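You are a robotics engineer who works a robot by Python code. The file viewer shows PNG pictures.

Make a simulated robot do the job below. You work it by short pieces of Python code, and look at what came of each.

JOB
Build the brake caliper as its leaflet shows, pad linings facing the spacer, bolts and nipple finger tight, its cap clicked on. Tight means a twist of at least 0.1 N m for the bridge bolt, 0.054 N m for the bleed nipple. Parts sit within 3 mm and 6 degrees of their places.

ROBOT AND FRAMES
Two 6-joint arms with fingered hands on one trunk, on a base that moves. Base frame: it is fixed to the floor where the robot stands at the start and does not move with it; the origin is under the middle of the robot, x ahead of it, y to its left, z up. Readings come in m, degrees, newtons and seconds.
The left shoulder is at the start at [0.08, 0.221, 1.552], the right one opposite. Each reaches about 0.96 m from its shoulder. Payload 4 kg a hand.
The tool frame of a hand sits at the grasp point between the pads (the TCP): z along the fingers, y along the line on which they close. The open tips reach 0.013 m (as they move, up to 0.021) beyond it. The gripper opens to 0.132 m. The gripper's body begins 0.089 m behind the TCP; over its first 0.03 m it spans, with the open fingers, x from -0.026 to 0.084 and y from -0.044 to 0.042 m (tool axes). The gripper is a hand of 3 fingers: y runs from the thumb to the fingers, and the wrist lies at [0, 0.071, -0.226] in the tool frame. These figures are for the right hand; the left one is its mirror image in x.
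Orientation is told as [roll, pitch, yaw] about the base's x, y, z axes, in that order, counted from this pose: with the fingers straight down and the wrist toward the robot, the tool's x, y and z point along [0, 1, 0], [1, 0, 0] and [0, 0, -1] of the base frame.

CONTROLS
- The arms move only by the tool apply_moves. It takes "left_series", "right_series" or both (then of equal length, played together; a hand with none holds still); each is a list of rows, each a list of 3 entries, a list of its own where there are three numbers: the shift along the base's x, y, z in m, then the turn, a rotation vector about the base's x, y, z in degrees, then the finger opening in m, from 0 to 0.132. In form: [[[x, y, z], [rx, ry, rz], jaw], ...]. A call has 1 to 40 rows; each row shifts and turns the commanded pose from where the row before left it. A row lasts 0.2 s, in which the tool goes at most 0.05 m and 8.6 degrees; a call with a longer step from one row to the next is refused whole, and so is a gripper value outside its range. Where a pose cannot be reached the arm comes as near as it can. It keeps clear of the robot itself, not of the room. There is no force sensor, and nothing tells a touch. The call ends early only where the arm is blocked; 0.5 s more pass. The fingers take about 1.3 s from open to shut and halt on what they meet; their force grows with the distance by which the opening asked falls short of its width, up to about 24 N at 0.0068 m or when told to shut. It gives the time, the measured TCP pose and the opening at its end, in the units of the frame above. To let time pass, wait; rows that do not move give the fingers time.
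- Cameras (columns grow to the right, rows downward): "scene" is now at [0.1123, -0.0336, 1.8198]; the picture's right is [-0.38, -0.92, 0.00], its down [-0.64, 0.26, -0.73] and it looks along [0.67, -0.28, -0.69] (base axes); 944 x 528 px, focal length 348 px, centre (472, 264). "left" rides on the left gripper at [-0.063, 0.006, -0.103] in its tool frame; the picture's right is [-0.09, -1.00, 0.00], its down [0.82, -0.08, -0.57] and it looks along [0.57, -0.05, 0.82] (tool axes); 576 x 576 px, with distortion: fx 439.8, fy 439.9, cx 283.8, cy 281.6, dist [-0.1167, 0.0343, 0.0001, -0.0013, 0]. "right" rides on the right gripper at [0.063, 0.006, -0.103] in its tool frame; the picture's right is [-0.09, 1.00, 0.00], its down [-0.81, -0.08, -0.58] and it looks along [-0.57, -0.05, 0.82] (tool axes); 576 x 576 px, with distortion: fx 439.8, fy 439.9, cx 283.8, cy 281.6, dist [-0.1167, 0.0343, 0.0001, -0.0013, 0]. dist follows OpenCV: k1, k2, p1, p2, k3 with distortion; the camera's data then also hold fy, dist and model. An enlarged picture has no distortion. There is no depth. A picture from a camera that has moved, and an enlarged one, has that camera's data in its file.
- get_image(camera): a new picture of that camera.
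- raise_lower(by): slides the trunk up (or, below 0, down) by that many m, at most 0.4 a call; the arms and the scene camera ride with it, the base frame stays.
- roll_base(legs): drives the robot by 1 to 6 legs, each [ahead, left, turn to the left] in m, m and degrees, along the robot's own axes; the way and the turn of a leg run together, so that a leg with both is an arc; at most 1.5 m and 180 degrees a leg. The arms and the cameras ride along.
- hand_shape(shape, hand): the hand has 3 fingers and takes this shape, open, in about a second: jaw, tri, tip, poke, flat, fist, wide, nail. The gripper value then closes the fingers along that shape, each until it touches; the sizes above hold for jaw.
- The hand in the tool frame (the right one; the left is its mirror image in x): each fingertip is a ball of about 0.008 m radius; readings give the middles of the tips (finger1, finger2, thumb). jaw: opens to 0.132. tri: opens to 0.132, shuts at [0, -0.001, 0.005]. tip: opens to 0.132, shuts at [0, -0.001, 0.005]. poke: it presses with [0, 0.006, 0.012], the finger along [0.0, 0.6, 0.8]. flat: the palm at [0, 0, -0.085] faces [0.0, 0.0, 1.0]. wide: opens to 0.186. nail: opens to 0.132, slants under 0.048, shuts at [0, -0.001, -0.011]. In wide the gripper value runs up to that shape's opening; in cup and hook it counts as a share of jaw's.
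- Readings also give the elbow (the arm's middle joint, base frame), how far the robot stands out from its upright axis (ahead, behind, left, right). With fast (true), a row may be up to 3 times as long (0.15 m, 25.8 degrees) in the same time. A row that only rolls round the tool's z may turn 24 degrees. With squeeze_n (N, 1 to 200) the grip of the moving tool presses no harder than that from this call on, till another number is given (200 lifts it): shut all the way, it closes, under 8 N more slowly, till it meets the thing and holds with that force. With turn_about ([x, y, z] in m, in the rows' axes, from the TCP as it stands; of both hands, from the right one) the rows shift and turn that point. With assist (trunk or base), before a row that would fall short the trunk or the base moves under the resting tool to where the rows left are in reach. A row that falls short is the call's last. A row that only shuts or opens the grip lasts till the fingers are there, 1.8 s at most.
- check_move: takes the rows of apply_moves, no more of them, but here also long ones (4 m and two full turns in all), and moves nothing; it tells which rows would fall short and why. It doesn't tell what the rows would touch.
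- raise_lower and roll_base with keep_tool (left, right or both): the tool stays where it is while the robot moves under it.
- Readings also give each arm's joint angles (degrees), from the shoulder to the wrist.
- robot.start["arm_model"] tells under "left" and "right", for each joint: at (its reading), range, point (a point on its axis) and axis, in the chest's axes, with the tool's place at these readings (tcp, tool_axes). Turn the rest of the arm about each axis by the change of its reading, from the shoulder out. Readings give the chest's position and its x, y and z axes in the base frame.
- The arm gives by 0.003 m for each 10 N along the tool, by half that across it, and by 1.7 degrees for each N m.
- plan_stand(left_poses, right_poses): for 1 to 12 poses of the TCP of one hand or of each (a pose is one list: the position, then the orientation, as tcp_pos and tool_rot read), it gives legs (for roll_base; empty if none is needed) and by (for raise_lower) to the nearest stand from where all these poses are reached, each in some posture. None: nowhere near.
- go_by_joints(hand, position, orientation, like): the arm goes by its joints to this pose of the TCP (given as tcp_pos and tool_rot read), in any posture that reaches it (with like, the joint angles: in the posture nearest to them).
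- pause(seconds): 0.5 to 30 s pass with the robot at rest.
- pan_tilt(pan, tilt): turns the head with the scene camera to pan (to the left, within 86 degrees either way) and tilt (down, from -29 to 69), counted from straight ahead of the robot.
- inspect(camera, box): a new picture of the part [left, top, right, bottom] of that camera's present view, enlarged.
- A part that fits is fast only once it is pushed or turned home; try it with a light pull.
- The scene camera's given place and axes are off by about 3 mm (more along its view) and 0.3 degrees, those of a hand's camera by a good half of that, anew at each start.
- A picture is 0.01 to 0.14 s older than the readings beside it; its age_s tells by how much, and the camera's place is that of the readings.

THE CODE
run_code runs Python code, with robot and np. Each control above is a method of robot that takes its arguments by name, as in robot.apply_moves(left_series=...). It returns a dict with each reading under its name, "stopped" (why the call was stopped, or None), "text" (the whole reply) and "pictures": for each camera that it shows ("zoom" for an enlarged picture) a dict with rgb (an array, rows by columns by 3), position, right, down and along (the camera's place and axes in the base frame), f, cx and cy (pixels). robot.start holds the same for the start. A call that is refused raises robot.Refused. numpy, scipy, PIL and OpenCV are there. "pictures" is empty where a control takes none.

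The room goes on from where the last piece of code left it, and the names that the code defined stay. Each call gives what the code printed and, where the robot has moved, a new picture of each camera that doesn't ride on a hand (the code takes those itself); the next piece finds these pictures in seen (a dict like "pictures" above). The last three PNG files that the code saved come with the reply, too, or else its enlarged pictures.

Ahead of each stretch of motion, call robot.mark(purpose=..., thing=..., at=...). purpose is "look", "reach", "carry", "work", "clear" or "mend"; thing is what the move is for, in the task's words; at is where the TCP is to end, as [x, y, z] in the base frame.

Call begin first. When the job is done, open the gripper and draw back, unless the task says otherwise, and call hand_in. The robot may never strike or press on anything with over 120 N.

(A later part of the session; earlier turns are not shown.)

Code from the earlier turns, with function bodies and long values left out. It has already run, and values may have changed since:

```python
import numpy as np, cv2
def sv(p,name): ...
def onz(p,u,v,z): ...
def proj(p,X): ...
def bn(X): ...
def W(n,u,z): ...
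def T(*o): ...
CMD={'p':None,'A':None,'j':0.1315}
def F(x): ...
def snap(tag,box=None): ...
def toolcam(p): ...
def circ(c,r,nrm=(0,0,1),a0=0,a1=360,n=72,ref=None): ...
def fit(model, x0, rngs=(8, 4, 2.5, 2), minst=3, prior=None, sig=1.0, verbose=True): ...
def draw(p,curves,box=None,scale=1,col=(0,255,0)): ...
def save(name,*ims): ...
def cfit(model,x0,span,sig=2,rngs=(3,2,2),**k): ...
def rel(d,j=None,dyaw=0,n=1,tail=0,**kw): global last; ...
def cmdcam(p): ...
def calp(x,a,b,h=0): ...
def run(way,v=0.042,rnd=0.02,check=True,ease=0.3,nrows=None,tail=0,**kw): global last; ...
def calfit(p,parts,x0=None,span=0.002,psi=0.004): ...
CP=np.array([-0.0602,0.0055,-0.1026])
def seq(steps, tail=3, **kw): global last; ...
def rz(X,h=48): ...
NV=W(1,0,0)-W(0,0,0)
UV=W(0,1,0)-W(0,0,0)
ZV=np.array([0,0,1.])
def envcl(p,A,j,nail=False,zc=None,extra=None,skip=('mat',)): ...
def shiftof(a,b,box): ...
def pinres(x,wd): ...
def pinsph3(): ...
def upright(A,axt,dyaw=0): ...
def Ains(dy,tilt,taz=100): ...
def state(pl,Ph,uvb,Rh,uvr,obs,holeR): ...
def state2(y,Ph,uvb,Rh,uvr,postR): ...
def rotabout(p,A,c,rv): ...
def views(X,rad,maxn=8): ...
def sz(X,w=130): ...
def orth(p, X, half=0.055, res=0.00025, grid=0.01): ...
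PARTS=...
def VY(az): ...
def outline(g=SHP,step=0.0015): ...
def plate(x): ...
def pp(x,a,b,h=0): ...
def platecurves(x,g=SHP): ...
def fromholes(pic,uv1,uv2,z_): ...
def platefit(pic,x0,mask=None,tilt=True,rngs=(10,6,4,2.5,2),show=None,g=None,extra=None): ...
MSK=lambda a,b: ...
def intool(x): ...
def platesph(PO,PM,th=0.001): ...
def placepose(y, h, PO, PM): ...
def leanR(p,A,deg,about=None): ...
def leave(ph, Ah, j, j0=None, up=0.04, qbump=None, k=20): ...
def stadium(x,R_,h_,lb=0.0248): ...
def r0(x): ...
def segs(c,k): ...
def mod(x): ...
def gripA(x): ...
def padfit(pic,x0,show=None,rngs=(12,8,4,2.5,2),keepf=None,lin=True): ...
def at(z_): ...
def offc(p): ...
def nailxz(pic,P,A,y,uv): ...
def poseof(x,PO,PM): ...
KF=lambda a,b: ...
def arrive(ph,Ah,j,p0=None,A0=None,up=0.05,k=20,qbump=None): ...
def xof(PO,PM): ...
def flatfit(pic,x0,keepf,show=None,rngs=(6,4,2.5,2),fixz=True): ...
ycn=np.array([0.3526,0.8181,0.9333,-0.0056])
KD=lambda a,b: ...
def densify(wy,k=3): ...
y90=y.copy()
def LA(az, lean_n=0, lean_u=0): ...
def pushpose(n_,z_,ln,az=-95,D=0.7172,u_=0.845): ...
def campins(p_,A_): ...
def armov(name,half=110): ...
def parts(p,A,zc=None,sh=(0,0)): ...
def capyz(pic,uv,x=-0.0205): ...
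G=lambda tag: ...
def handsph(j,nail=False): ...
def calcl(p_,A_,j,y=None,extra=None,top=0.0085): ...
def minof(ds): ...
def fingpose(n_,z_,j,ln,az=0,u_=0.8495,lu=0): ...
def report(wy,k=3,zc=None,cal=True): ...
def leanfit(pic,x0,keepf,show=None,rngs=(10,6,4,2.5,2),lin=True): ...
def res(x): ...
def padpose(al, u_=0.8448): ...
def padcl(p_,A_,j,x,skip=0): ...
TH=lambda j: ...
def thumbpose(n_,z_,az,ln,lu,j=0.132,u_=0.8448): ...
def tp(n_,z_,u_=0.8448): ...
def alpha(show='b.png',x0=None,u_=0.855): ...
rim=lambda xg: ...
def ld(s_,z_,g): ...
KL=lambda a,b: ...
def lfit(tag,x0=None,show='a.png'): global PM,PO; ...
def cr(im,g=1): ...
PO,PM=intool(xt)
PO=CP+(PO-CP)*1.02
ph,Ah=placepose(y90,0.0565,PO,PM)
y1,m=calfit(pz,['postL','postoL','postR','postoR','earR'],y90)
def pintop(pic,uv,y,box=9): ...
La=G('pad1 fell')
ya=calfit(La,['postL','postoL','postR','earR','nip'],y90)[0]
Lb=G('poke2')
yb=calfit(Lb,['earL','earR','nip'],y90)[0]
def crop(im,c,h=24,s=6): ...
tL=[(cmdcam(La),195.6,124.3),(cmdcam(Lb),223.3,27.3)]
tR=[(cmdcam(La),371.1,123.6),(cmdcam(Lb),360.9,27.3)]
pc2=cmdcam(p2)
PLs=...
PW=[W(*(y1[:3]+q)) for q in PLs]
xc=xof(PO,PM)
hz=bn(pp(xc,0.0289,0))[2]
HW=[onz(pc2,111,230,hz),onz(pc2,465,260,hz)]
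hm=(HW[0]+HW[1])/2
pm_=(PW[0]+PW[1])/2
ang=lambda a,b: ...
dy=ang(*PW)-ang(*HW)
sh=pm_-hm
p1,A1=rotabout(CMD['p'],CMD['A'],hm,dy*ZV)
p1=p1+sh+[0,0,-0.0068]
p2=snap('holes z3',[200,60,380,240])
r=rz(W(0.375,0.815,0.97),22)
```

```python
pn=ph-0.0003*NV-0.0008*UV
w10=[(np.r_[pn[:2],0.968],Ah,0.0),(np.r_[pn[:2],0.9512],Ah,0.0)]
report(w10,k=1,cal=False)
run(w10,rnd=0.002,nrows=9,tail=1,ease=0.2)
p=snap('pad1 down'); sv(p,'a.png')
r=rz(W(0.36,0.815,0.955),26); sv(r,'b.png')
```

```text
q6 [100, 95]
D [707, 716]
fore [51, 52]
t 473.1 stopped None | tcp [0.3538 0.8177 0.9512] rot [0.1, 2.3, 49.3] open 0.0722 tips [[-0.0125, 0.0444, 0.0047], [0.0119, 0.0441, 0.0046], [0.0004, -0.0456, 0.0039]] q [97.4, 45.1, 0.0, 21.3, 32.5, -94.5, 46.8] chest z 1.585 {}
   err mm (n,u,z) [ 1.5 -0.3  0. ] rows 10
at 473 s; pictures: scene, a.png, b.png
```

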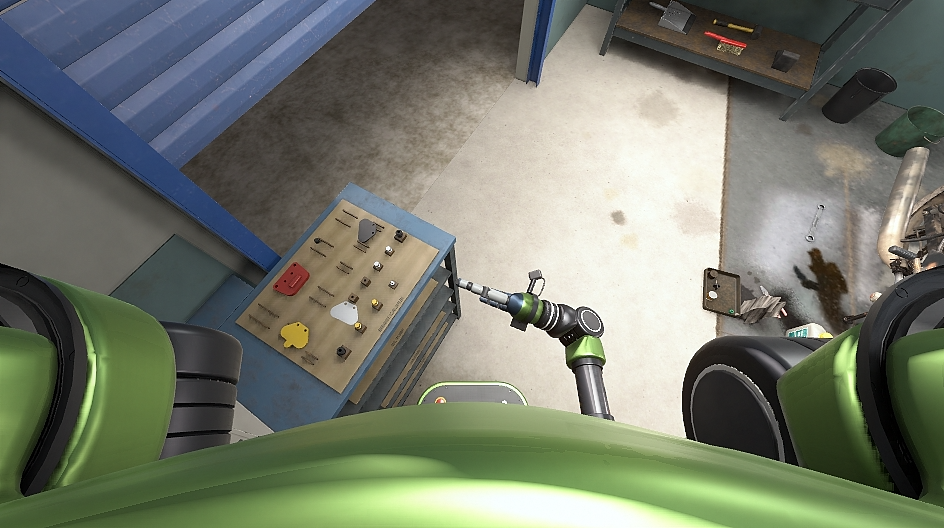

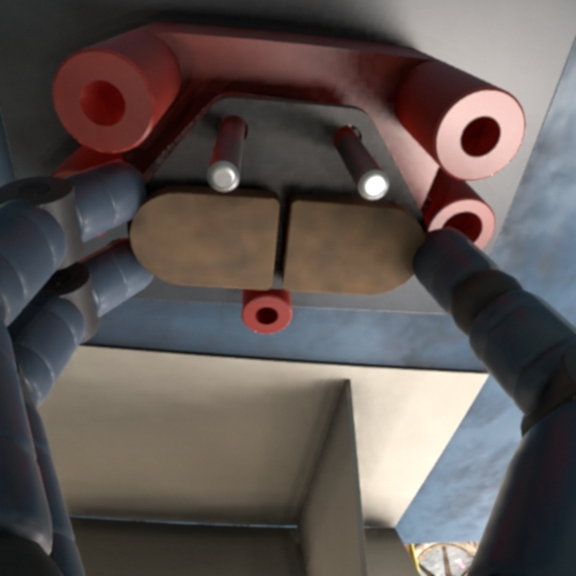

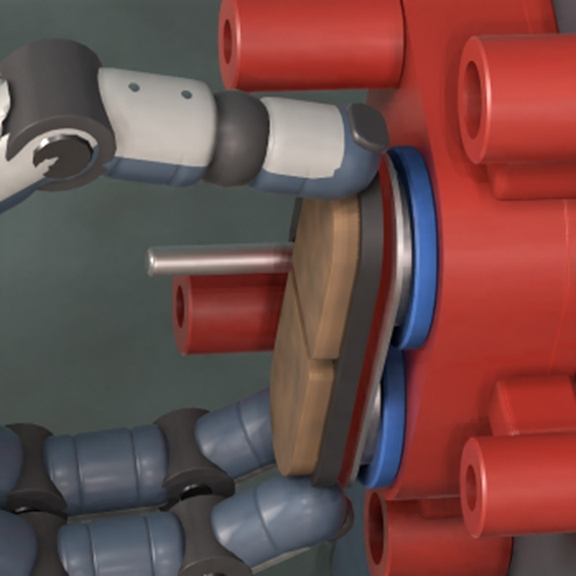

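```python
seq([(0,0,-0.0013)],tail=1)
robot.mark(purpose='clear',thing='first brake pad',at=F(W(0.353,0.818,0.996)))
rel([0,0,0],j=0.086)
p=snap('pad1 released'); sv(p,'c.png')
r=rz(W(0.36,0.815,0.955),26); sv(r,'b.png')
hs=W(0.214,0.489,0.935); As=LA(-94)
w11=[(W(0.3535,0.818,0.994),LA(84),0.086),(W(0.362,0.816,0.996),LA(35,-2),0.086),(W(0.366,0.805,0.997),LA(-10,-1),0.084),(W(0.362,0.755,0.997),LA(-42),0.082),(W(0.315,0.62,0.975),LA(-75),0.08),(W(0.225,0.50,0.948),LA(-92),0.078),(hs,As,0.078)]
report(w11,k=2); ds=densify(w11); print([round(envcl(p_,A_,j)['obs'],3) for p_,A_,j in ds][-8:])
```

```text
t 473.7 stopped None | tcp [0.355  0.8195 0.9544] rot [-0.1, 2.4, 49.3] open 0.0591 tips [[-0.0121, 0.0366, 0.0042], [0.012, 0.0381, 0.0047], [-0.0006, -0.0379, 0.0031]] q [97.5, 46.9, 0.0, 18.0, 32.4, -93.3, 45.9] chest z 1.5853 {}
   err mm [2.7 1.5 4.5] cmd z 0.9499
t 475.2 stopped None | tcp [0.3524 0.8177 0.9488] rot [-0.1, 2.4, 49.2] open 0.0859 tips [[-0.0122, 0.0509, 0.0055], [0.0116, 0.0521, 0.0043], [0.0, -0.0536, 0.0039]] q [97.4, 46.4, 0.0, 18.2, 32.4, -93.1, 45.9] chest z 1.5847 {}
   err mm [ 0.2 -0.3 -1.1]
q6 [102, 108, 112, 113, 113, 111, 110, 107, 104, 100, 100, 100, 100, 99]
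D [704, 692, 705, 711, 710, 701, 682, 662, 622, 591, 562, 544, 546, 548]
fore [54, 60, 80, 95, 95, 82, 61, 52, 60, 96, 107, 146, 151, 156]
{'house': 0.0269, 'stack': 0.0201, 'pins': 0.0193, 'posts': 0.0088, 'boss': 0.0586, 'ears': 0.0309, 'base': 0.0563, 'rib': 0.0926, 'board': -0.0166, 'wall': 0.033}
[0.059, 0.09, 0.053, 0.034, 0.025, 0.021, 0.016, 0.012]
at 475 s; pictures: scene, c.png, b.png
```

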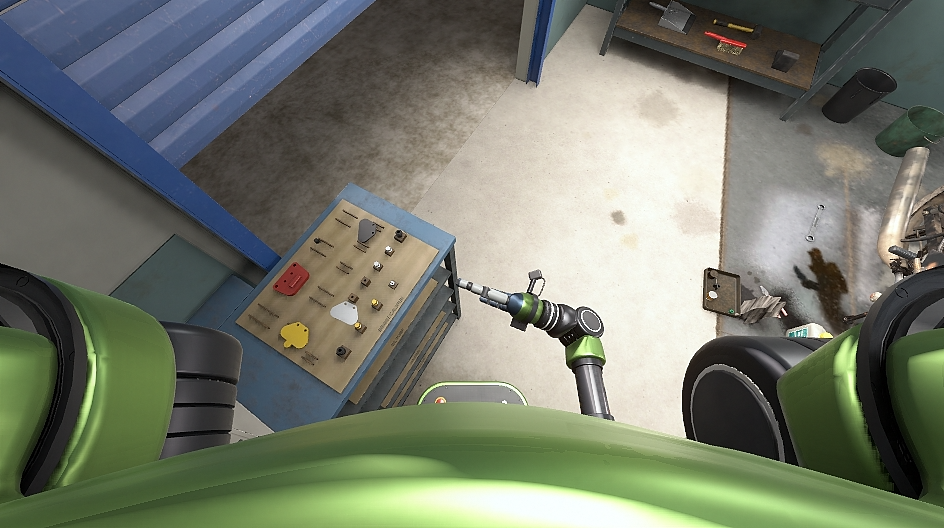

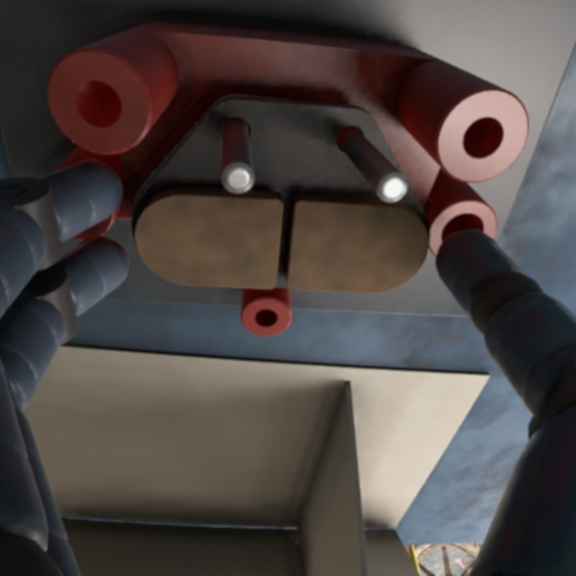

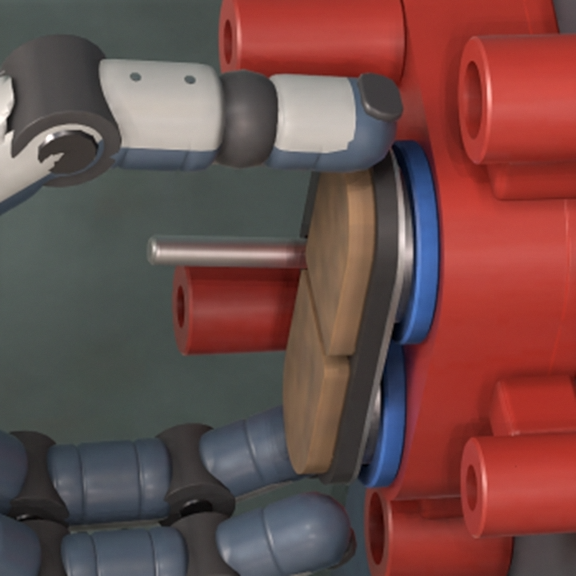

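```python
import inspect as _i
print(CMD['p'], bn(CMD['p']) if 'bn' in globals() else None, CMD['j'])
print(w11)
```

```text
[1.191  0.007  0.9499] [0.3522 0.818  0.9499] 0.086
[(array([1.1919, 0.0062, 0.994 ]), array([[-0.6884,  0.7254,  0.    ],
       [ 0.7254,  0.6884,  0.    ],
       [ 0.    ,  0.    , -1.    ]]), 0.086), (array([ 1.1971, -0.0008,  0.996 ]), array([[ 0.0961,  0.995 ,  0.0265],
       [ 0.9952, -0.0955, -0.0227],
       [-0.02  ,  0.0286, -0.9994]]), 0.086), (array([ 1.193 , -0.0118,  0.997 ]), array([[ 0.7716,  0.636 ,  0.0133],
       [ 0.6361, -0.7715, -0.0113],
       [ 0.003 ,  0.0172, -0.9998]]), 0.084), (array([ 1.1575, -0.0472,  0.997 ]), array([[ 0.9914,  0.1305,  0.    ],
       [ 0.1305, -0.9914,  0.    ],
       [ 0.    ,  0.    , -1.    ]]), 0.082), (array([ 1.0341, -0.1193,  0.975 ]), array([[ 0.9026, -0.4305,  0.    ],
       [-0.4305, -0.9026,  0.    ],
       [ 0.    ,  0.    , -1.    ]]), 0.08), (array([ 0.8877, -0.1521,  0.948 ]), array([[ 0.7373, -0.6756,  0.    ],
       [-0.6756, -0.7373,  0.    ],
       [ 0.    ,  0.    , -1.    ]]), 0.078), (array([ 0.8722, -0.1533,  0.935 ]), array([[ 0.7133, -0.7009,  0.    ],
       [-0.7009, -0.7133,  0.    ],
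       [ 0.    ,  0.    , -1.    ]]), 0.078)]
at 475 s; pictures: none, as the robot has not moved
```

```python
robot.mark(purpose='reach',thing='spacer',at=[float(v) for v in hs] if abs(hs[0]-0.214)>0.01 else [float(v) for v in W(*hs)])
r=run(w11,v=0.042,tail=1)
print(r['stopped'] if isinstance(r,dict) else r)
print(bn(CMD['p']),CMD['j'])
p=snap('spacer hover')
import PIL.Image as _I
_I.fromarray(G('spacer hover')['rgb']).save('a.png')
```

```text
t 483.7 stopped None | tcp [0.215  0.4893 0.9349] rot [-0.5, -0.1, -134.5] open 0.0783 tips [[-0.0125, 0.0478, 0.0051], [0.0126, 0.0481, 0.005], [-0.0002, -0.0493, 0.0038]] q [40.1, -4.5, 0.0, 93.0, -38.5, -99.3, -77.0] chest z 1.5843 {}
   err mm (n,u,z) [ 1.   0.3 -0.1] rows 37
True
[0.214 0.489 0.935] 0.078
at 484 s; pictures: scene, a.png
```

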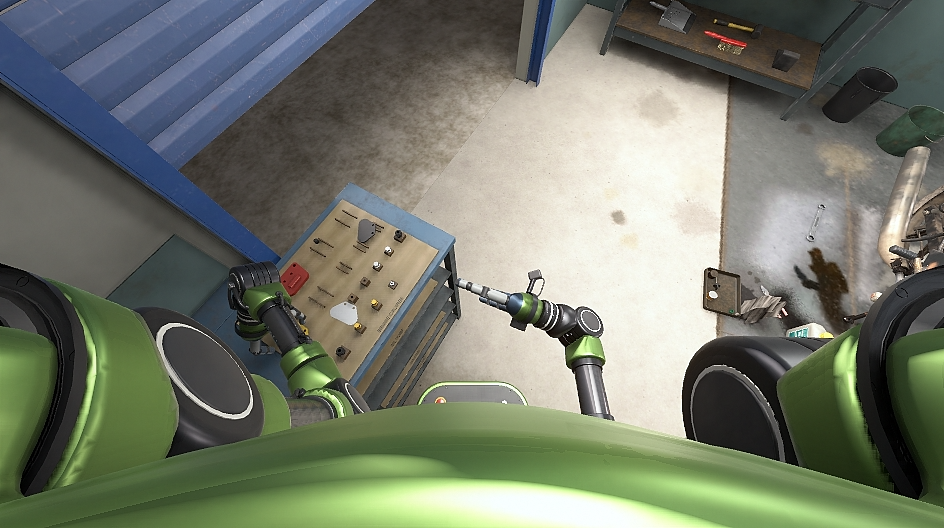

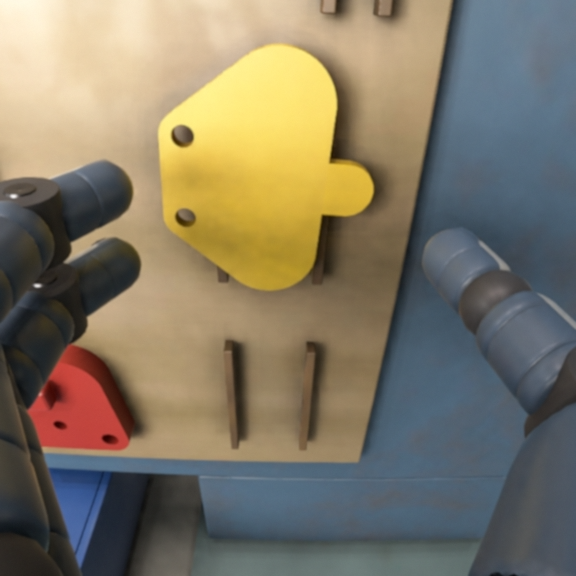

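```python
pic=G('spacer hover')
pc=cmdcam(pic)
print(type(pc), pc.keys() if isinstance(pc,dict) else '')
for nm,uv in [('h1',(182.5,135)),('h2',(185,217)),('tab',(374,187)),('back',(160,175)),('front',(330,160)),('front2',(322,216)),('lobe1',(277,44)),('lobe2',(268,290))]:
    print(nm,np.round(bn(onz(pc,*uv,0.9044)),4))
try:
    print(flatfit(pic,[0.21,0.486,0.9044,-94],lambda *a: print(len(a),[np.shape(x) for x in a]) or True,show='a.png'))
except Exception as e:
    import traceback; traceback.print_exc()
```

```text
<class 'dict'> dict_keys(['f', 'cx', 'cy', 'fy', 'dist', 'rgb', 'position', 'right', 'down', 'along'])
h1 [0.192  0.4577 0.9044]
h2 [0.2197 0.4558 0.9044]
tab [0.2075 0.518  0.9044]
back [0.2049 0.4492 0.9044]
front [0.1989 0.503  0.9044]
front2 [0.2183 0.5018 0.9044]
lobe1 [0.1661 0.486  0.9044]
lobe2 [0.2492 0.4839 0.9044]
2 [(), ()]
2 [(), ()]
2 [(), ()]
2 [(), ()]
2 [(), ()]
2 [(), ()]
2 [(), ()]
2 [(), ()]
2 [(), ()]
2 [(), ()]
2 [(), ()]
2 [(), ()]
2 [(), ()]
2 [(), ()]
2 [(), ()]
2 [(), ()]
2 [(), ()]
2 [(), ()]
2 [(), ()]
2 [(), ()]
2 [(), ()]
2 [(), ()]
2 [(), ()]
2 [(), ()]
2 [(), ()]
2 [(), ()]
2 [(), ()]
2 [(), ()]
2 [(), ()]
2 [(), ()]
2 [(), ()]
2 [(), ()]
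2 [(), ()]
2 [(), ()]
2 [(), ()]
2 [(), ()]
2 [(), ()]
2 [(), ()]
2 [(), ()]
2 [(), ()]
2 [(), ()]
2 [(), ()]
2 [(), ()]
2 [(), ()]
2 [(), ()]
2 [(), ()]
2 [(), ()]
2 [(), ()]
2 [(), ()]
2 [(), ()]
2 [(), ()]
2 [(), ()]
2 [(), ()]
2 [(), ()]
2 [(), ()]
2 [(), ()]
2 [(), ()]
2 [(), ()]
2 [(), ()]
2 [(), ()]
2 [(), ()]
2 [(), ()]
2 [(), ()]
2 [(), ()]
2 [(), ()]
2 [(), ()]
2 [(), ()]
2 [(), ()]
2 [(), ()]
2 [(), ()]
2 [(), ()]
2 [(), ()]
2 [(), ()]
2 [(), ()]
2 [(), ()]
2 [(), ()]
2 [(), ()]
2 [(), ()]
2 [(), ()]
2 [(), ()]
2 [(), ()]
2 [(), ()]
2 [(), ()]
2 [(), ()]
2 [(), ()]
2 [(), ()]
2 [(), ()]
2 [(), ()]
2 [(), ()]
2 [(), ()]
2 [(), ()]
2 [(), ()]
2 [(), ()]
2 [(), ()]
2 [(), ()]
2 [(), ()]
2 [(), ()]
2 [(), ()]
2 [(), ()]
2 [(), ()]
2 [(), ()]
2 [(), ()]
2 [(), ()]
2 [(), ()]
2 [(), ()]
2 [(), ()]
2 [(), ()]
2 [(), ()]
2 [(), ()]
2 [(), ()]
2 [(), ()]
2 [(), ()]
2 [(), ()]
2 [(), ()]
2 [(), ()]
2 [(), ()]
2 [(), ()]
2 [(), ()]
2 [(), ()]
2 [(), ()]
2 [(), ()]
2 [(), ()]
2 [(), ()]
2 [(), ()]
2 [(), ()]
2 [(), ()]
2 [(), ()]
2 [(), ()]
2 [(), ()]
2 [(), ()]
2 [(), ()]
2 [(), ()]
2 [(), ()]
2 [(), ()]
2 [(), ()]
2 [(), ()]
2 [(), ()]
2 [(), ()]
2 [(), ()]
2 [(), ()]
2 [(), ()]
2 [(), ()]
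2 [(), ()]
2 [(), ()]
2 [(), ()]
2 [(), ()]
2 [(), ()]
2 [(), ()]
2 [(), ()]
  fit med px 0.26, inliers 210/243
[  0.2077   0.4854   0.9044 -93.4794   0.       0.    ]
at 484 s; pictures: a.png
```

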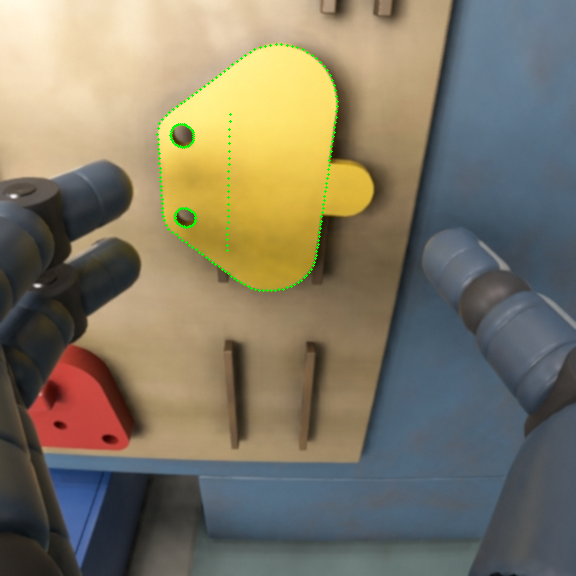

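```python
xs_=np.array([0.2077,0.4854,0.9044,-93.5,0,0])
g=bn(pp(xs_,0.0026,0.0)); print(g)
print(np.round(bn(onz(pc,374,187,0.9044))-xs_[:3],4))
# tab centre line from the mask
rgb=pic['rgb'].astype(int); m=(rgb[...,0]>190)&(rgb[...,2]<120)&(rgb[...,1]>150)
ys,xs2=np.nonzero(m[140:235,335:385]); 
P=np.array([bn(onz(pc,x+335,y+140,0.9044)) for x,y in zip(xs2,ys)])
az=np.radians(-93.5); ea=np.array([np.cos(az),np.sin(az)]); eb=np.array([-np.sin(az),np.cos(az)])
A_=(P[:,:2]-xs_[:2])@ea; B_=(P[:,:2]-xs_[:2])@eb
print('tab a min',A_.min(),'b',B_.min(),B_.max(), 'b mean at end',B_[A_<-0.029].mean())
Ag=LA(-93.5); pg=W(g[0],g[1],0.9022)
robot.mark(purpose='reach',thing='spacer',at=[float(v) for v in pg])
run([(W(g[0],g[1],0.918),Ag,0.078),(pg,Ag,0.078)],v=0.016,tail=1)
snap('spacer down'); save('a.png',G('spacer down')['rgb'])
```

```text
[0.2075 0.4828 0.9044]
[-0.0002  0.0326  0.    ]
tab a min -0.03217566132185455 b -0.009123094686332054 0.008392962555998182 b mean at end -0.00023693211926829495
t 485.0 stopped None | tcp [0.2089 0.4818 0.9034] rot [0.0, -0.1, -134.1] open 0.0783 tips [[-0.0125, 0.0478, 0.0051], [0.0126, 0.0481, 0.005], [-0.0002, -0.0493, 0.0038]] q [38.7, -4.3, 0.0, 87.3, -37.9, -95.8, -71.9] chest z 1.5843 {}
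   err mm (n,u,z) [ 1.3 -1.   1.2] rows 4
at 485 s; pictures: scene, a.png
```

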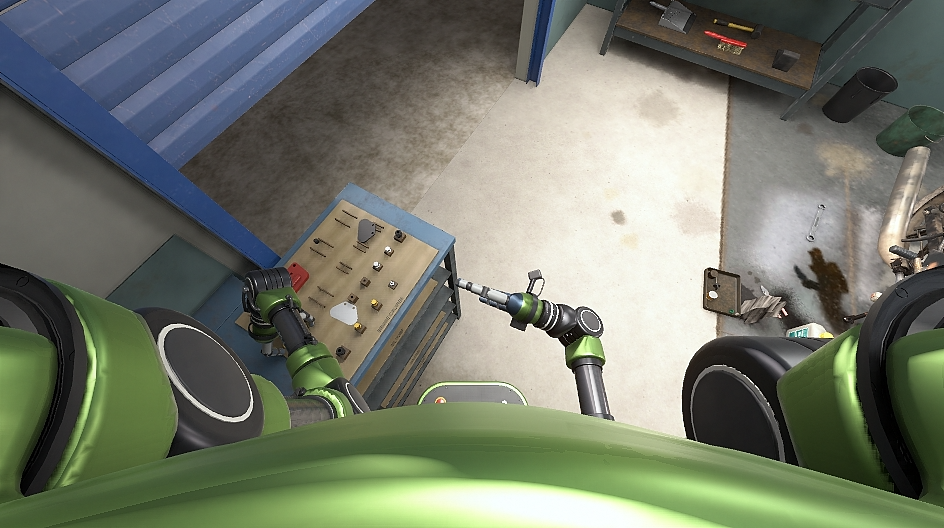

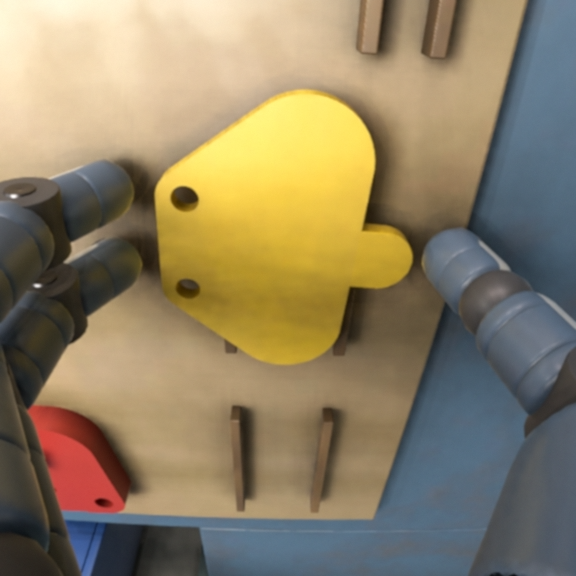

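```python
pic=G('spacer down')
kf=lambda a,b: not (a<-0.012 and abs(b)<0.012)
x1=flatfit(pic,[0.2077,0.4854,0.9044,-93.5],kf,show='a.png')
x2=flatfit(pic,[0.2077,0.4854,0.9044,-93.5],kf,show=None,fixz=False)
x3=flatfit(G('spacer hover'),[0.2077,0.4854,0.9044,-93.5],kf,show=None,fixz=False) if False else None
print(x1,x2)
for x in (x1,x2):
    PO_,PM_=intool(x); print(np.round(PO_,4),np.round(PM_,3))
    print('tab end in tool',np.round(PO_+PM_[:,0]*(-0.0325),4),'back edge',np.round(PO_+PM_[:,0]*0.0364,4))
tc=toolcam(pic)
for nm,X in [('f1',[-0.0125,0.0478,0.0051]),('f2',[0.0126,0.0481,0.005]),('th',[-0.0002,-0.0493,0.0038])]:
    print(nm,np.round(proj(tc,np.array(X)),1))
```

```text
fit med px 0.51, inliers 156/227
  fit med px 0.19, inliers 195/227
[  0.2083   0.4853   0.9044 -93.124    0.       0.    ] [  0.209    0.4853   0.9038 -93.606    0.       0.    ]
origin [ 0.0006 -0.0025 -0.0022] holes [ 0.0147  0.0263 -0.0022] [-0.0131  0.0265 -0.0022] normal [ 0.  0. -1.] a [0.007 1.    0.   ]
[ 0.0006 -0.0025 -0.0022] [[ 0.007  1.     0.   ]
 [ 1.    -0.007  0.   ]
 [ 0.     0.    -1.   ]]
tab end in tool [ 0.0004 -0.035  -0.0022] back edge [ 0.0008  0.0339 -0.0022]
origin [ 0.0013 -0.0025 -0.0016] holes [ 0.0152  0.0264 -0.0016] [-0.0126  0.0263 -0.0016] normal [ 0.  0. -1.] a [-0.002  1.     0.   ]
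[ 0.0013 -0.0025 -0.0016] [[-0.002  1.     0.   ]
 [ 1.     0.002  0.   ]
 [ 0.     0.    -1.   ]]
tab end in tool [ 0.0014 -0.035  -0.0016] back edge [ 0.0012  0.0339 -0.0016]
f1 [107.1 182. ]
f2 [116.7 262.1]
th [453.8 253.7]
at 485 s; pictures: a.png
```

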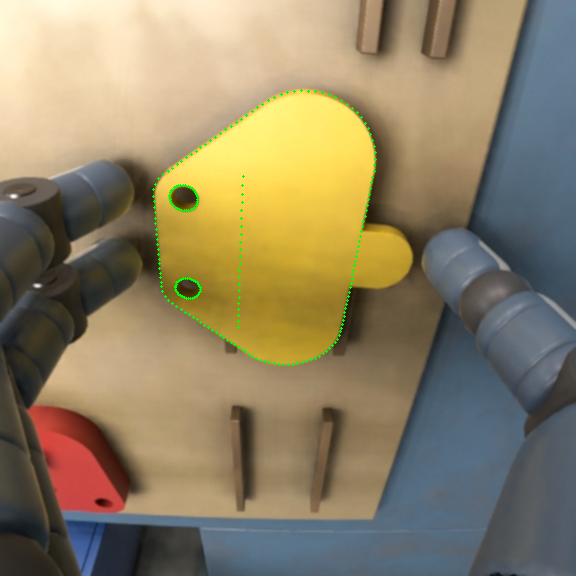

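```python
rel([0.0007,0,0.0005],j=0.073,n=1,tail=0,squeeze_n=12)
rel([0,0,0],j=0.0,n=1,tail=1,squeeze_n=12)
snap('spacer grip'); save('a.png',G('spacer grip')['rgb'])
```

```text
t 486.0 stopped None | tcp [0.209  0.4818 0.9034] rot [0.0, -0.1, -134.1] open 0.0715 tips [[-0.012, 0.0435, 0.0051], [0.0119, 0.0447, 0.0048], [0.0003, -0.0451, 0.0036]] q [38.7, -4.3, 0.0, 87.3, -37.9, -95.9, -71.9] chest z 1.5843 {}
   err mm [ 0.8 -1.   0.7]
t 487.2 stopped None | tcp [0.2092 0.482  0.9037] rot [0.0, -0.1, -134.1] open 0.064 tips [[-0.0117, 0.0406, 0.0054], [0.0113, 0.0418, 0.0049], [0.0003, -0.0397, 0.0031]] q [38.7, -4.2, 0.0, 87.4, -37.9, -95.9, -72.0] chest z 1.5843 {}
   err mm [ 1.  -0.8  1. ]
at 487 s; pictures: scene, a.png
```

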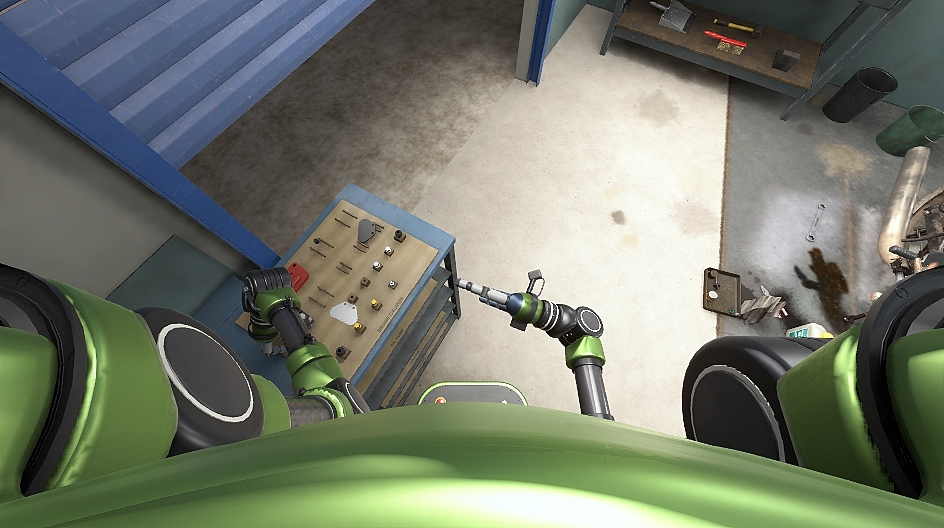

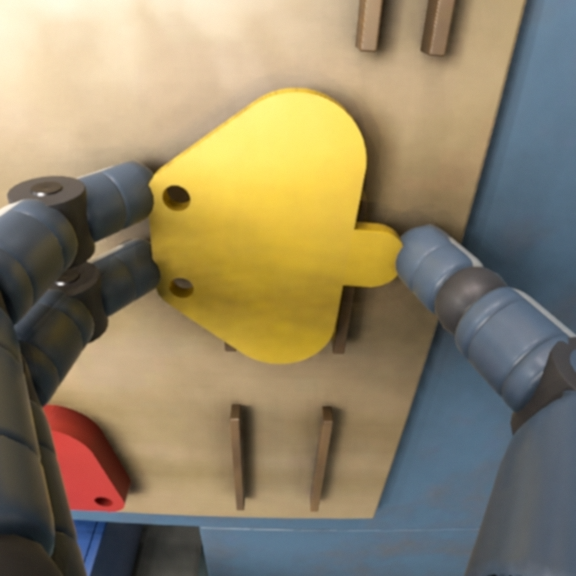

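```python
pic=G('spacer grip')
kf2=lambda a,b: not (a<-0.012 and abs(b)<0.012) and not (a>0.033)
try:
    xg=platefit(pic,np.array([0.209,0.4835,0.904,-93.6,0,0]),show='a.png')
    print(xg)
except Exception as e:
    import traceback; traceback.print_exc()
xg2=flatfit(pic,[0.209,0.4835,0.904,-93.6],kf2,fixz=False); print(xg2)
intool(xg2)
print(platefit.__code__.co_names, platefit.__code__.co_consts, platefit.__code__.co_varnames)
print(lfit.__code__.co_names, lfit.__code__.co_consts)
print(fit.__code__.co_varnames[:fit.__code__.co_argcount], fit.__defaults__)
z=robot.inspect(camera='left',box=[100,140,260,320]); save('b.png',z['pictures']['zoom']['rgb'])
```

```text
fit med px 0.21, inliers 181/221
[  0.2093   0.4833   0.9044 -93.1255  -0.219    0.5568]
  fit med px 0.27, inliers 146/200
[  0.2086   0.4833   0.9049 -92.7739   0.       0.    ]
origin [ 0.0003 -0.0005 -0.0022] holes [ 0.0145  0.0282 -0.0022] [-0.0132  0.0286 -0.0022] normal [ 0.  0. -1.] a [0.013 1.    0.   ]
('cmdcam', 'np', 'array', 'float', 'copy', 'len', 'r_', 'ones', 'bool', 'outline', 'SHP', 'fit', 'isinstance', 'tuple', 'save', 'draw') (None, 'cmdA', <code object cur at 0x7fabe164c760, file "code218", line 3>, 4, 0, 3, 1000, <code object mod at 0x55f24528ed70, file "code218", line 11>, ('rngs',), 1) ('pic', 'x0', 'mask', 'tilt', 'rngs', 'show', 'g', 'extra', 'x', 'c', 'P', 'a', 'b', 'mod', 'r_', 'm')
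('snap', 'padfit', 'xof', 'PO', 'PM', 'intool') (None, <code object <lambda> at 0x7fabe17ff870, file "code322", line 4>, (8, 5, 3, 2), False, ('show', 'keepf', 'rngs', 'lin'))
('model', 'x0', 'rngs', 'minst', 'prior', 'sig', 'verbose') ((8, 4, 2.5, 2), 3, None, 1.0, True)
at 487 s; pictures: a.png, b.png
```

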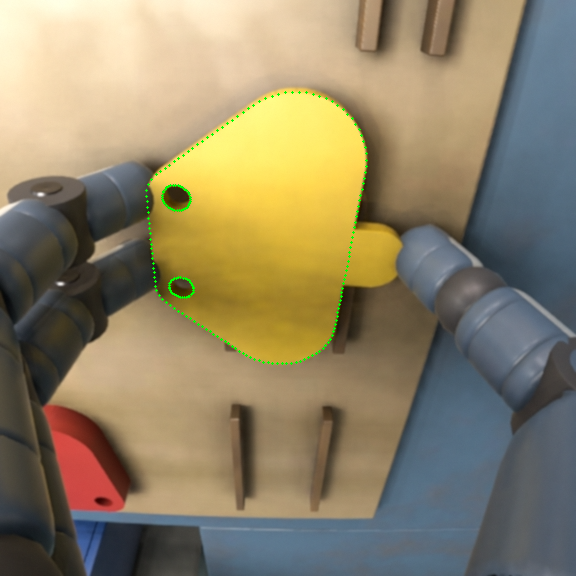

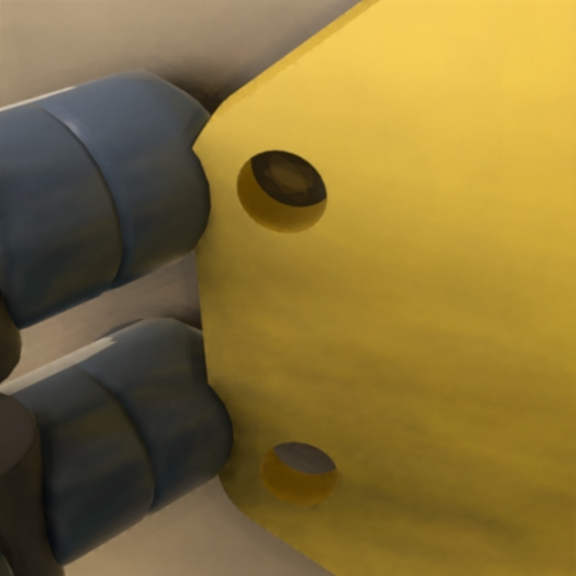

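```python
PO,PM=intool(xg)
PO=CP+(PO-CP)*1.02; print('PO',PO)
pr=G('pad1 released')
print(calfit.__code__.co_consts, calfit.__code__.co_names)
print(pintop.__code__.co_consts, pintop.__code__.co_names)
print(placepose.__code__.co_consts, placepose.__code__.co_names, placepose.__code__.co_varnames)
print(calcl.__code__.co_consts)
save('a.png',pr['rgb'])
```

```text
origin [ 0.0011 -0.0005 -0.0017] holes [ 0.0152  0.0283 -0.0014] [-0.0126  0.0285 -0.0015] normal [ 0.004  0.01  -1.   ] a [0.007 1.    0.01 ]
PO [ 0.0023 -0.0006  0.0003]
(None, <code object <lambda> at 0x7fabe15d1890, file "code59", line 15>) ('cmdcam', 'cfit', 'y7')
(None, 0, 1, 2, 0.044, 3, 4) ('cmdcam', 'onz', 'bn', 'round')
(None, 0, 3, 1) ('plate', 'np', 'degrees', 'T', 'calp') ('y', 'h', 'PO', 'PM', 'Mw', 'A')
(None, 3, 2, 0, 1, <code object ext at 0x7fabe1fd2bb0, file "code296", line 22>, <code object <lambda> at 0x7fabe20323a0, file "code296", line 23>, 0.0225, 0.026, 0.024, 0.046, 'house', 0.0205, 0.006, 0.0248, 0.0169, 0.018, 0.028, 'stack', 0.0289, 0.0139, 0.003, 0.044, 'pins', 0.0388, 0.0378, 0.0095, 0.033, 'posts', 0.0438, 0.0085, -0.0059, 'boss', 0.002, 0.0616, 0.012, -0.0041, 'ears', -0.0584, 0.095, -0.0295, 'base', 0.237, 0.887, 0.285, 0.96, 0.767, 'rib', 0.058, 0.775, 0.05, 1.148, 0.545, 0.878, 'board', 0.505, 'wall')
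at 487 s; pictures: a.png
```

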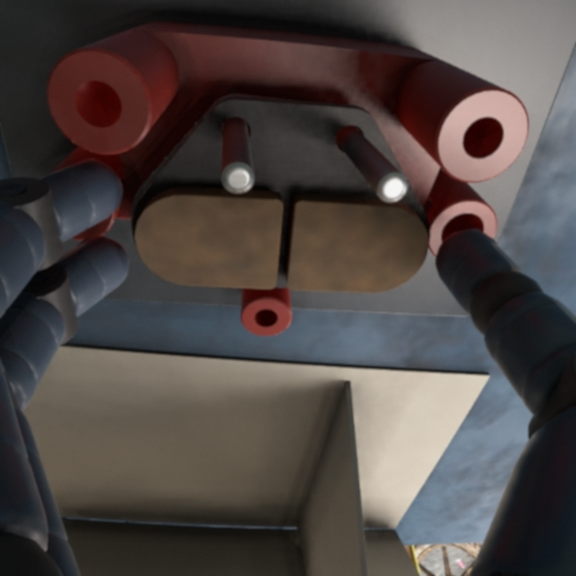

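```python
def consts(f,d=0):
    c=f.__code__ if hasattr(f,'__code__') else f
    out=[]
    for k in c.co_consts:
        out.append(consts(k) if hasattr(k,'co_consts') else k)
    return out
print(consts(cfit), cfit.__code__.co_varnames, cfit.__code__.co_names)
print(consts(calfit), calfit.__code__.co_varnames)
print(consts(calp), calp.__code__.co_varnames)
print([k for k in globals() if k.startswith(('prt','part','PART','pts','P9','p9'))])
```

```text
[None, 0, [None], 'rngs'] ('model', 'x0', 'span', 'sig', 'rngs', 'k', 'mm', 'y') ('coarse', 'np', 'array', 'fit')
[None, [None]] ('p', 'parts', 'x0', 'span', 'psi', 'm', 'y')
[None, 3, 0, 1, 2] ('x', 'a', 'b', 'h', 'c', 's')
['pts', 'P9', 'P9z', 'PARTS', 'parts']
at 487 s; pictures: none, as the robot has not moved
```

```python
print(PARTS if len(str(PARTS))<2500 else str(PARTS)[:2500])
import dis
lam=[k for k in calfit.__code__.co_consts if hasattr(k,'co_consts')][0]
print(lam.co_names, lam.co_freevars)
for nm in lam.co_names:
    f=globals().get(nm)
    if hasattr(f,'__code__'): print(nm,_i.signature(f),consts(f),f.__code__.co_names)
```

```text
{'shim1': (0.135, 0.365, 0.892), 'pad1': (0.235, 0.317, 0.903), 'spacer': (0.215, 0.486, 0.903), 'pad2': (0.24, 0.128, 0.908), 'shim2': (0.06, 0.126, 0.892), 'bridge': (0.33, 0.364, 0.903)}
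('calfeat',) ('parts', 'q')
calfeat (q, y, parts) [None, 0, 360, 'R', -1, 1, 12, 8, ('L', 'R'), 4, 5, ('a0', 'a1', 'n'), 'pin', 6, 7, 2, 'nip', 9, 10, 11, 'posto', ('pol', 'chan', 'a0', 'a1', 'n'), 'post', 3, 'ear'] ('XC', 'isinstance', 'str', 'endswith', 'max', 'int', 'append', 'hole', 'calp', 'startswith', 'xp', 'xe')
at 487 s; pictures: none, as the robot has not moved
```

```python
yy,mdl=calfit(pr,['postL','postR','nip'],y90)
print(np.round(yy,4))
for uv in [(238,178),(393,187)]:
    print(pintop(pr,uv,yy))
print(np.round(bn(calp(yy,0.0289,0.0139,0.044)),4),np.round(bn(calp(yy,0.0289,-0.0139,0.044)),4))
```

```text
fit med px 0.04, inliers 97/116
[ 0.3516  0.82    0.9339 -0.0038]
[0.0303 0.0106 0.044 ]
[ 0.0307 -0.0178  0.044 ]
[0.3805 0.8338 0.9779] [0.3804 0.806  0.9779]
at 487 s; pictures: none, as the robot has not moved
```

```python
pinoff=np.array([0.0016,-0.0036])
yt=np.array(ycn,float) if len(ycn)==4 else np.r_[ycn,-0.004]
print(yt)
ph,Ah=placepose(yt,0.060,PO,PM)
ph=ph+NV*pinoff[0]+UV*pinoff[1]
print(bn(ph),np.round(Ah,3))
for p_,A_,j_ in w11: 
    yv=A_[:,1]; print(np.round(bn(p_),3), round(np.degrees(np.arctan2(yv@UV,yv@NV)),1))
p0=CMD['p']; b0=bn(p0)
w12=[(W(b0[0],b0[1],0.925),CMD['A'],0.0),(W(0.222,0.51,0.955),LA(-90),0.0),(W(0.30,0.64,0.985),LA(-66),0.0),(W(0.342,0.755,0.999),LA(-35),0.0),(W(0.354,0.803,0.999),LA(-12),0.0),(ph,Ah,0.0)]
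report([(p,A,0.064) for p,A,j in w12],k=3)
```

```text
[ 0.3526  0.8181  0.9333 -0.0056]
[0.3548 0.8122 0.9936] [[ 0.659  0.752  0.01 ]
 [ 0.752 -0.659 -0.003]
 [ 0.004  0.01  -1.   ]]
[0.354 0.818 0.994] 84.0
[0.362 0.816 0.996] 35.0
[0.366 0.805 0.997] -10.0
[0.362 0.755 0.997] -42.0
[0.315 0.62  0.975] -75.0
[0.225 0.5   0.948] -92.0
[0.214 0.489 0.935] -94.0
q6 [97, 98, 99, 100, 101, 102, 103, 104, 106, 108, 110, 111, 113, 113, 113, 113, 113, 113]
D [567, 561, 555, 549, 543, 537, 547, 562, 583, 603, 627, 652, 666, 680, 693, 697, 701, 704]
fore [165, 164, 162, 153, 144, 135, 102, 79, 76, 61, 46, 45, 49, 59, 72, 76, 79, 83]
{'house': 0.05, 'stack': 0.0419, 'pins': 0.0102, 'posts': 0.0186, 'boss': 0.0562, 'ears': 0.0615, 'base': 0.0771, 'rib': 0.0742, 'board': -0.0208, 'wall': 0.0412}
at 487 s; pictures: none, as the robot has not moved
```

```python
report([(p,A,0.064) for p,A,j in w12[2:]],k=3) if False else None
print(minof([calcl(p,A,0.064) for p,A,j in densify(w12[2:],4)]) if True else '')
robot.mark(purpose='carry',thing='spacer',at=[float(v) for v in ph])
run(w12[:2],v=0.022,tail=0)
snap('sp mid'); save('a.png',G('sp mid')['rgb'])
```

```text
{'house': 0.05, 'stack': 0.0419, 'pins': 0.0102, 'posts': 0.0186, 'boss': 0.0562, 'ears': 0.0615, 'base': 0.0777, 'rib': 0.0734, 'board': 0.005, 'wall': 0.0411}
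t 488.6 stopped None | tcp [0.2232 0.5097 0.9548] rot [-0.1, -0.3, -130.6] open 0.0639 tips [[-0.0117, 0.0406, 0.0054], [0.0113, 0.0418, 0.0049], [0.0003, -0.0397, 0.0031]] q [44.0, -4.2, 0.0, 96.2, -38.8, -101.6, -78.9] chest z 1.5843 {}
   err mm (n,u,z) [ 1.2 -0.3 -0.2] rows 4
at 489 s; pictures: scene, a.png
```

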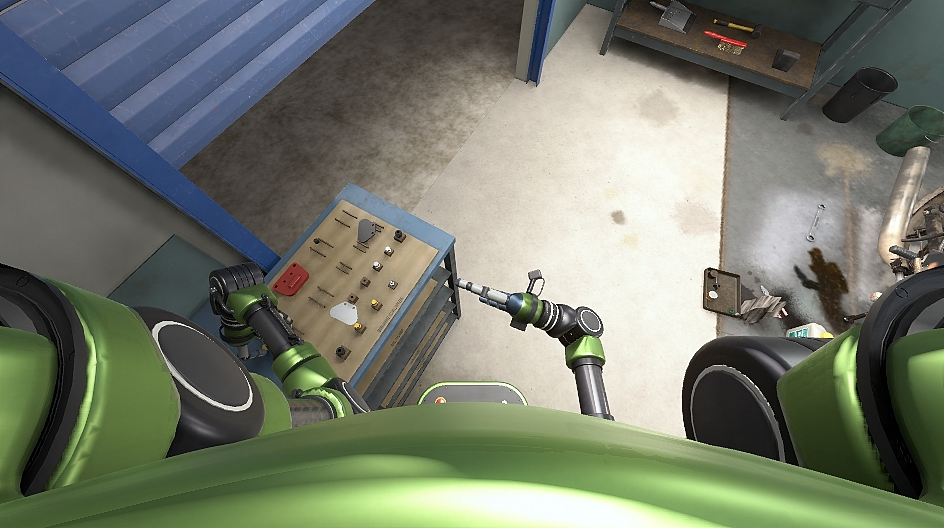

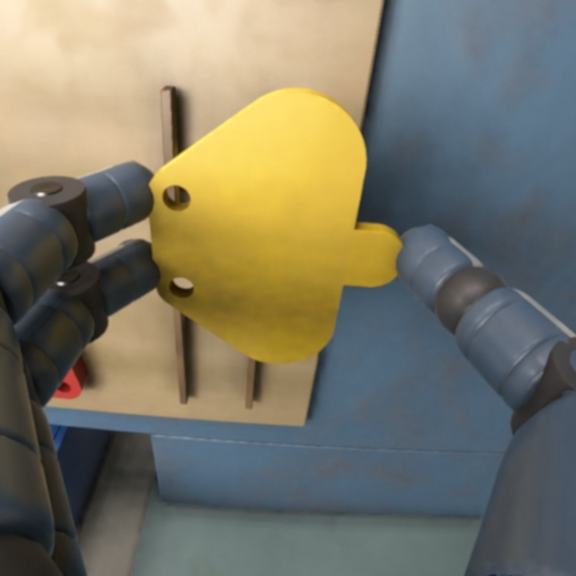

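```python
w12b=[(W(0.315,0.62,0.982),LA(-75),0.0),(W(0.356,0.755,0.999),LA(-42),0.0),(W(0.358,0.802,0.999),LA(-16),0.0),(ph,Ah,0.0)]
report([(p,A,0.064) for p,A,j in w12b],k=3)
run(w12b,v=0.034,tail=2)
snap('sp hover'); snap('sp hover z',[130,150,290,310]); save('a.png',G('sp hover')['rgb']); save('b.png',G('sp hover z')['rgb'])
```

```text
q6 [101, 101, 101, 104, 106, 107, 110, 111, 112, 112, 113, 113]
D [549, 566, 587, 607, 630, 658, 670, 682, 694, 697, 701, 704]
fore [110, 95, 97, 71, 53, 50, 53, 61, 73, 76, 80, 83]
{'house': 0.05, 'stack': 0.0419, 'pins': 0.0102, 'posts': 0.0186, 'boss': 0.0562, 'ears': 0.0589, 'base': 0.0772, 'rib': 0.092, 'board': 0.0103, 'wall': 0.0388}
t 494.5 stopped None | tcp [0.3564 0.8118 0.9936] rot [0.1, -0.6, -41.2] open 0.0636 tips [[-0.0117, 0.0406, 0.0054], [0.0113, 0.0418, 0.0049], [0.0003, -0.0397, 0.0031]] q [86.7, 41.3, 0.0, 37.0, -18.6, -113.1, -29.2] chest z 1.5859 {}
   err mm (n,u,z) [ 1.6 -0.4 -0. ] rows 25
at 495 s; pictures: scene, a.png, b.png
```

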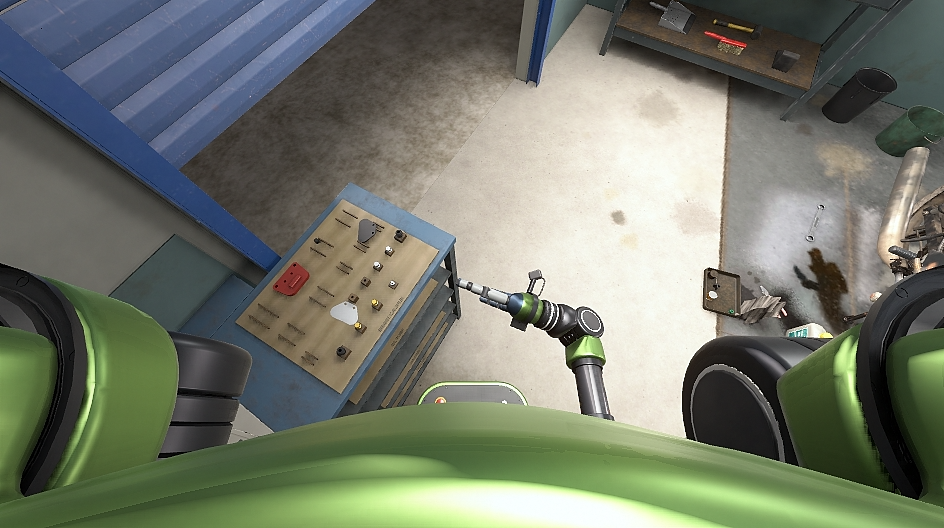

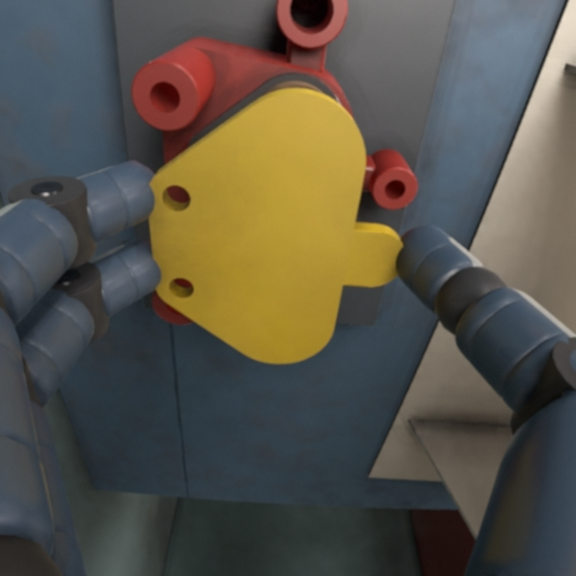

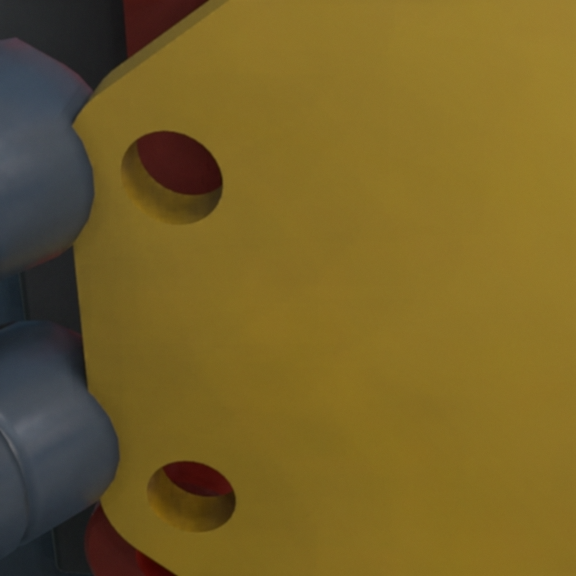

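```python
pic=G('sp hover')
y2,mdl=calfit(pic,['postR','postoR','nip','earR'],yt)
print(np.round(y2,4))
xh=platefit(pic,xof(CP+(PO-CP)/1.02,PM),show='a.png'); print(np.round(xh,4))
PO2,PM2=intool(xh); PO2=CP+(PO2-CP)*1.02
xw=xof(PO2,PM2)
for s in (1,-1):
    hw=bn(pp(xw,0.0289,s*0.0139)); 
    c=bn(calp(y2,0,0,0))
    print('hole rel',np.round(hw-c,4))
# thickness from hole's lower rim
pz=G('sp hover z'); cz=cmdcam(pz)
ims=[]
from PIL import Image, ImageDraw
im=Image.fromarray(pz['rgb']).convert('RGB'); d=ImageDraw.Draw(im)
for hh,col in ((0,(0,255,0)),(-0.004,(255,0,255)),(-0.005,(0,255,255)),(-0.006,(255,255,255))):
    for s in (1,-1):
        for t in np.linspace(0,2*np.pi,50):
            uv=proj(cz,pp(xh,0.0288+0.0035*np.cos(t),s*0.0139+0.0035*np.sin(t),hh)); d.point((uv[0],uv[1]),fill=col)
im.crop((90,90,290,560)).resize((400,940)).save('b.png')
```

```text
fit med px 0.26, inliers 114/161
[ 0.3527  0.8194  0.9339 -0.0026]
  fit med px 0.49, inliers 167/221
[ 0.3541  0.8127  0.9952  0.1861  1.0977 -0.8933]
origin [ 0.0005 -0.0007 -0.0016] holes [ 0.0148  0.0279 -0.002 ] [-0.013   0.0284 -0.0016] normal [-0.016 -0.006 -1.   ] a [ 0.015  1.    -0.006]
hole rel [0.0301 0.0085 0.0601]
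hole rel [ 0.0302 -0.0193  0.0595]
at 495 s; pictures: a.png, b.png
```

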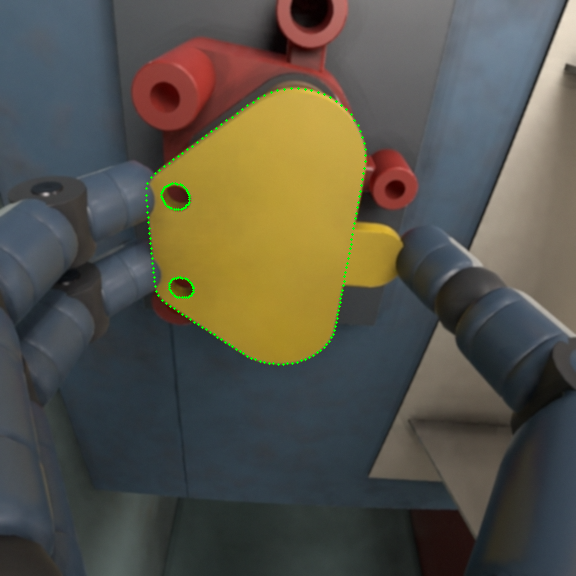

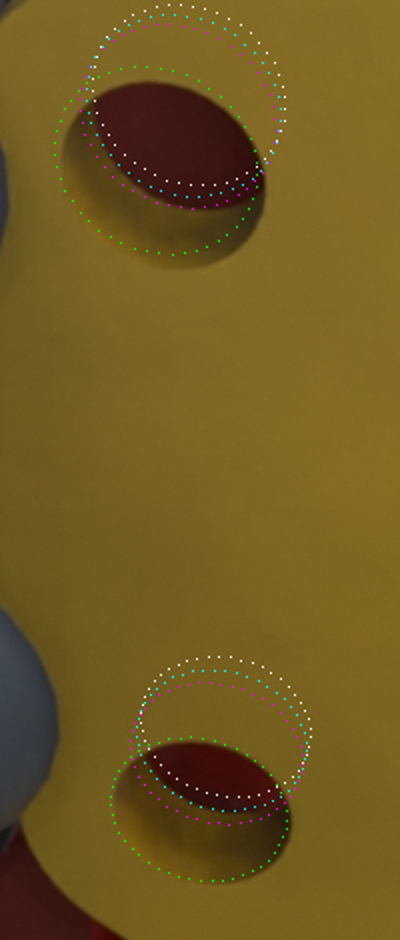

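```python
rel([0.0003,0.0015,-0.009],n=3,tail=2)
snap('sp low z',[130,150,290,310]); save('a.png',G('sp low z')['rgb'])
```

```text
t 495.7 stopped None | tcp [0.3554 0.8127 0.9855] rot [0.1, -0.6, -41.2] open 0.0636 tips [[-0.0117, 0.0406, 0.0054], [0.0113, 0.0418, 0.0049], [0.0003, -0.0397, 0.0031]] q [86.9, 42.9, 0.0, 32.4, -18.3, -110.2, -28.4] chest z 1.5859 {}
   err mm [ 0.2 -1.   0.9]
at 496 s; pictures: scene, a.png
```

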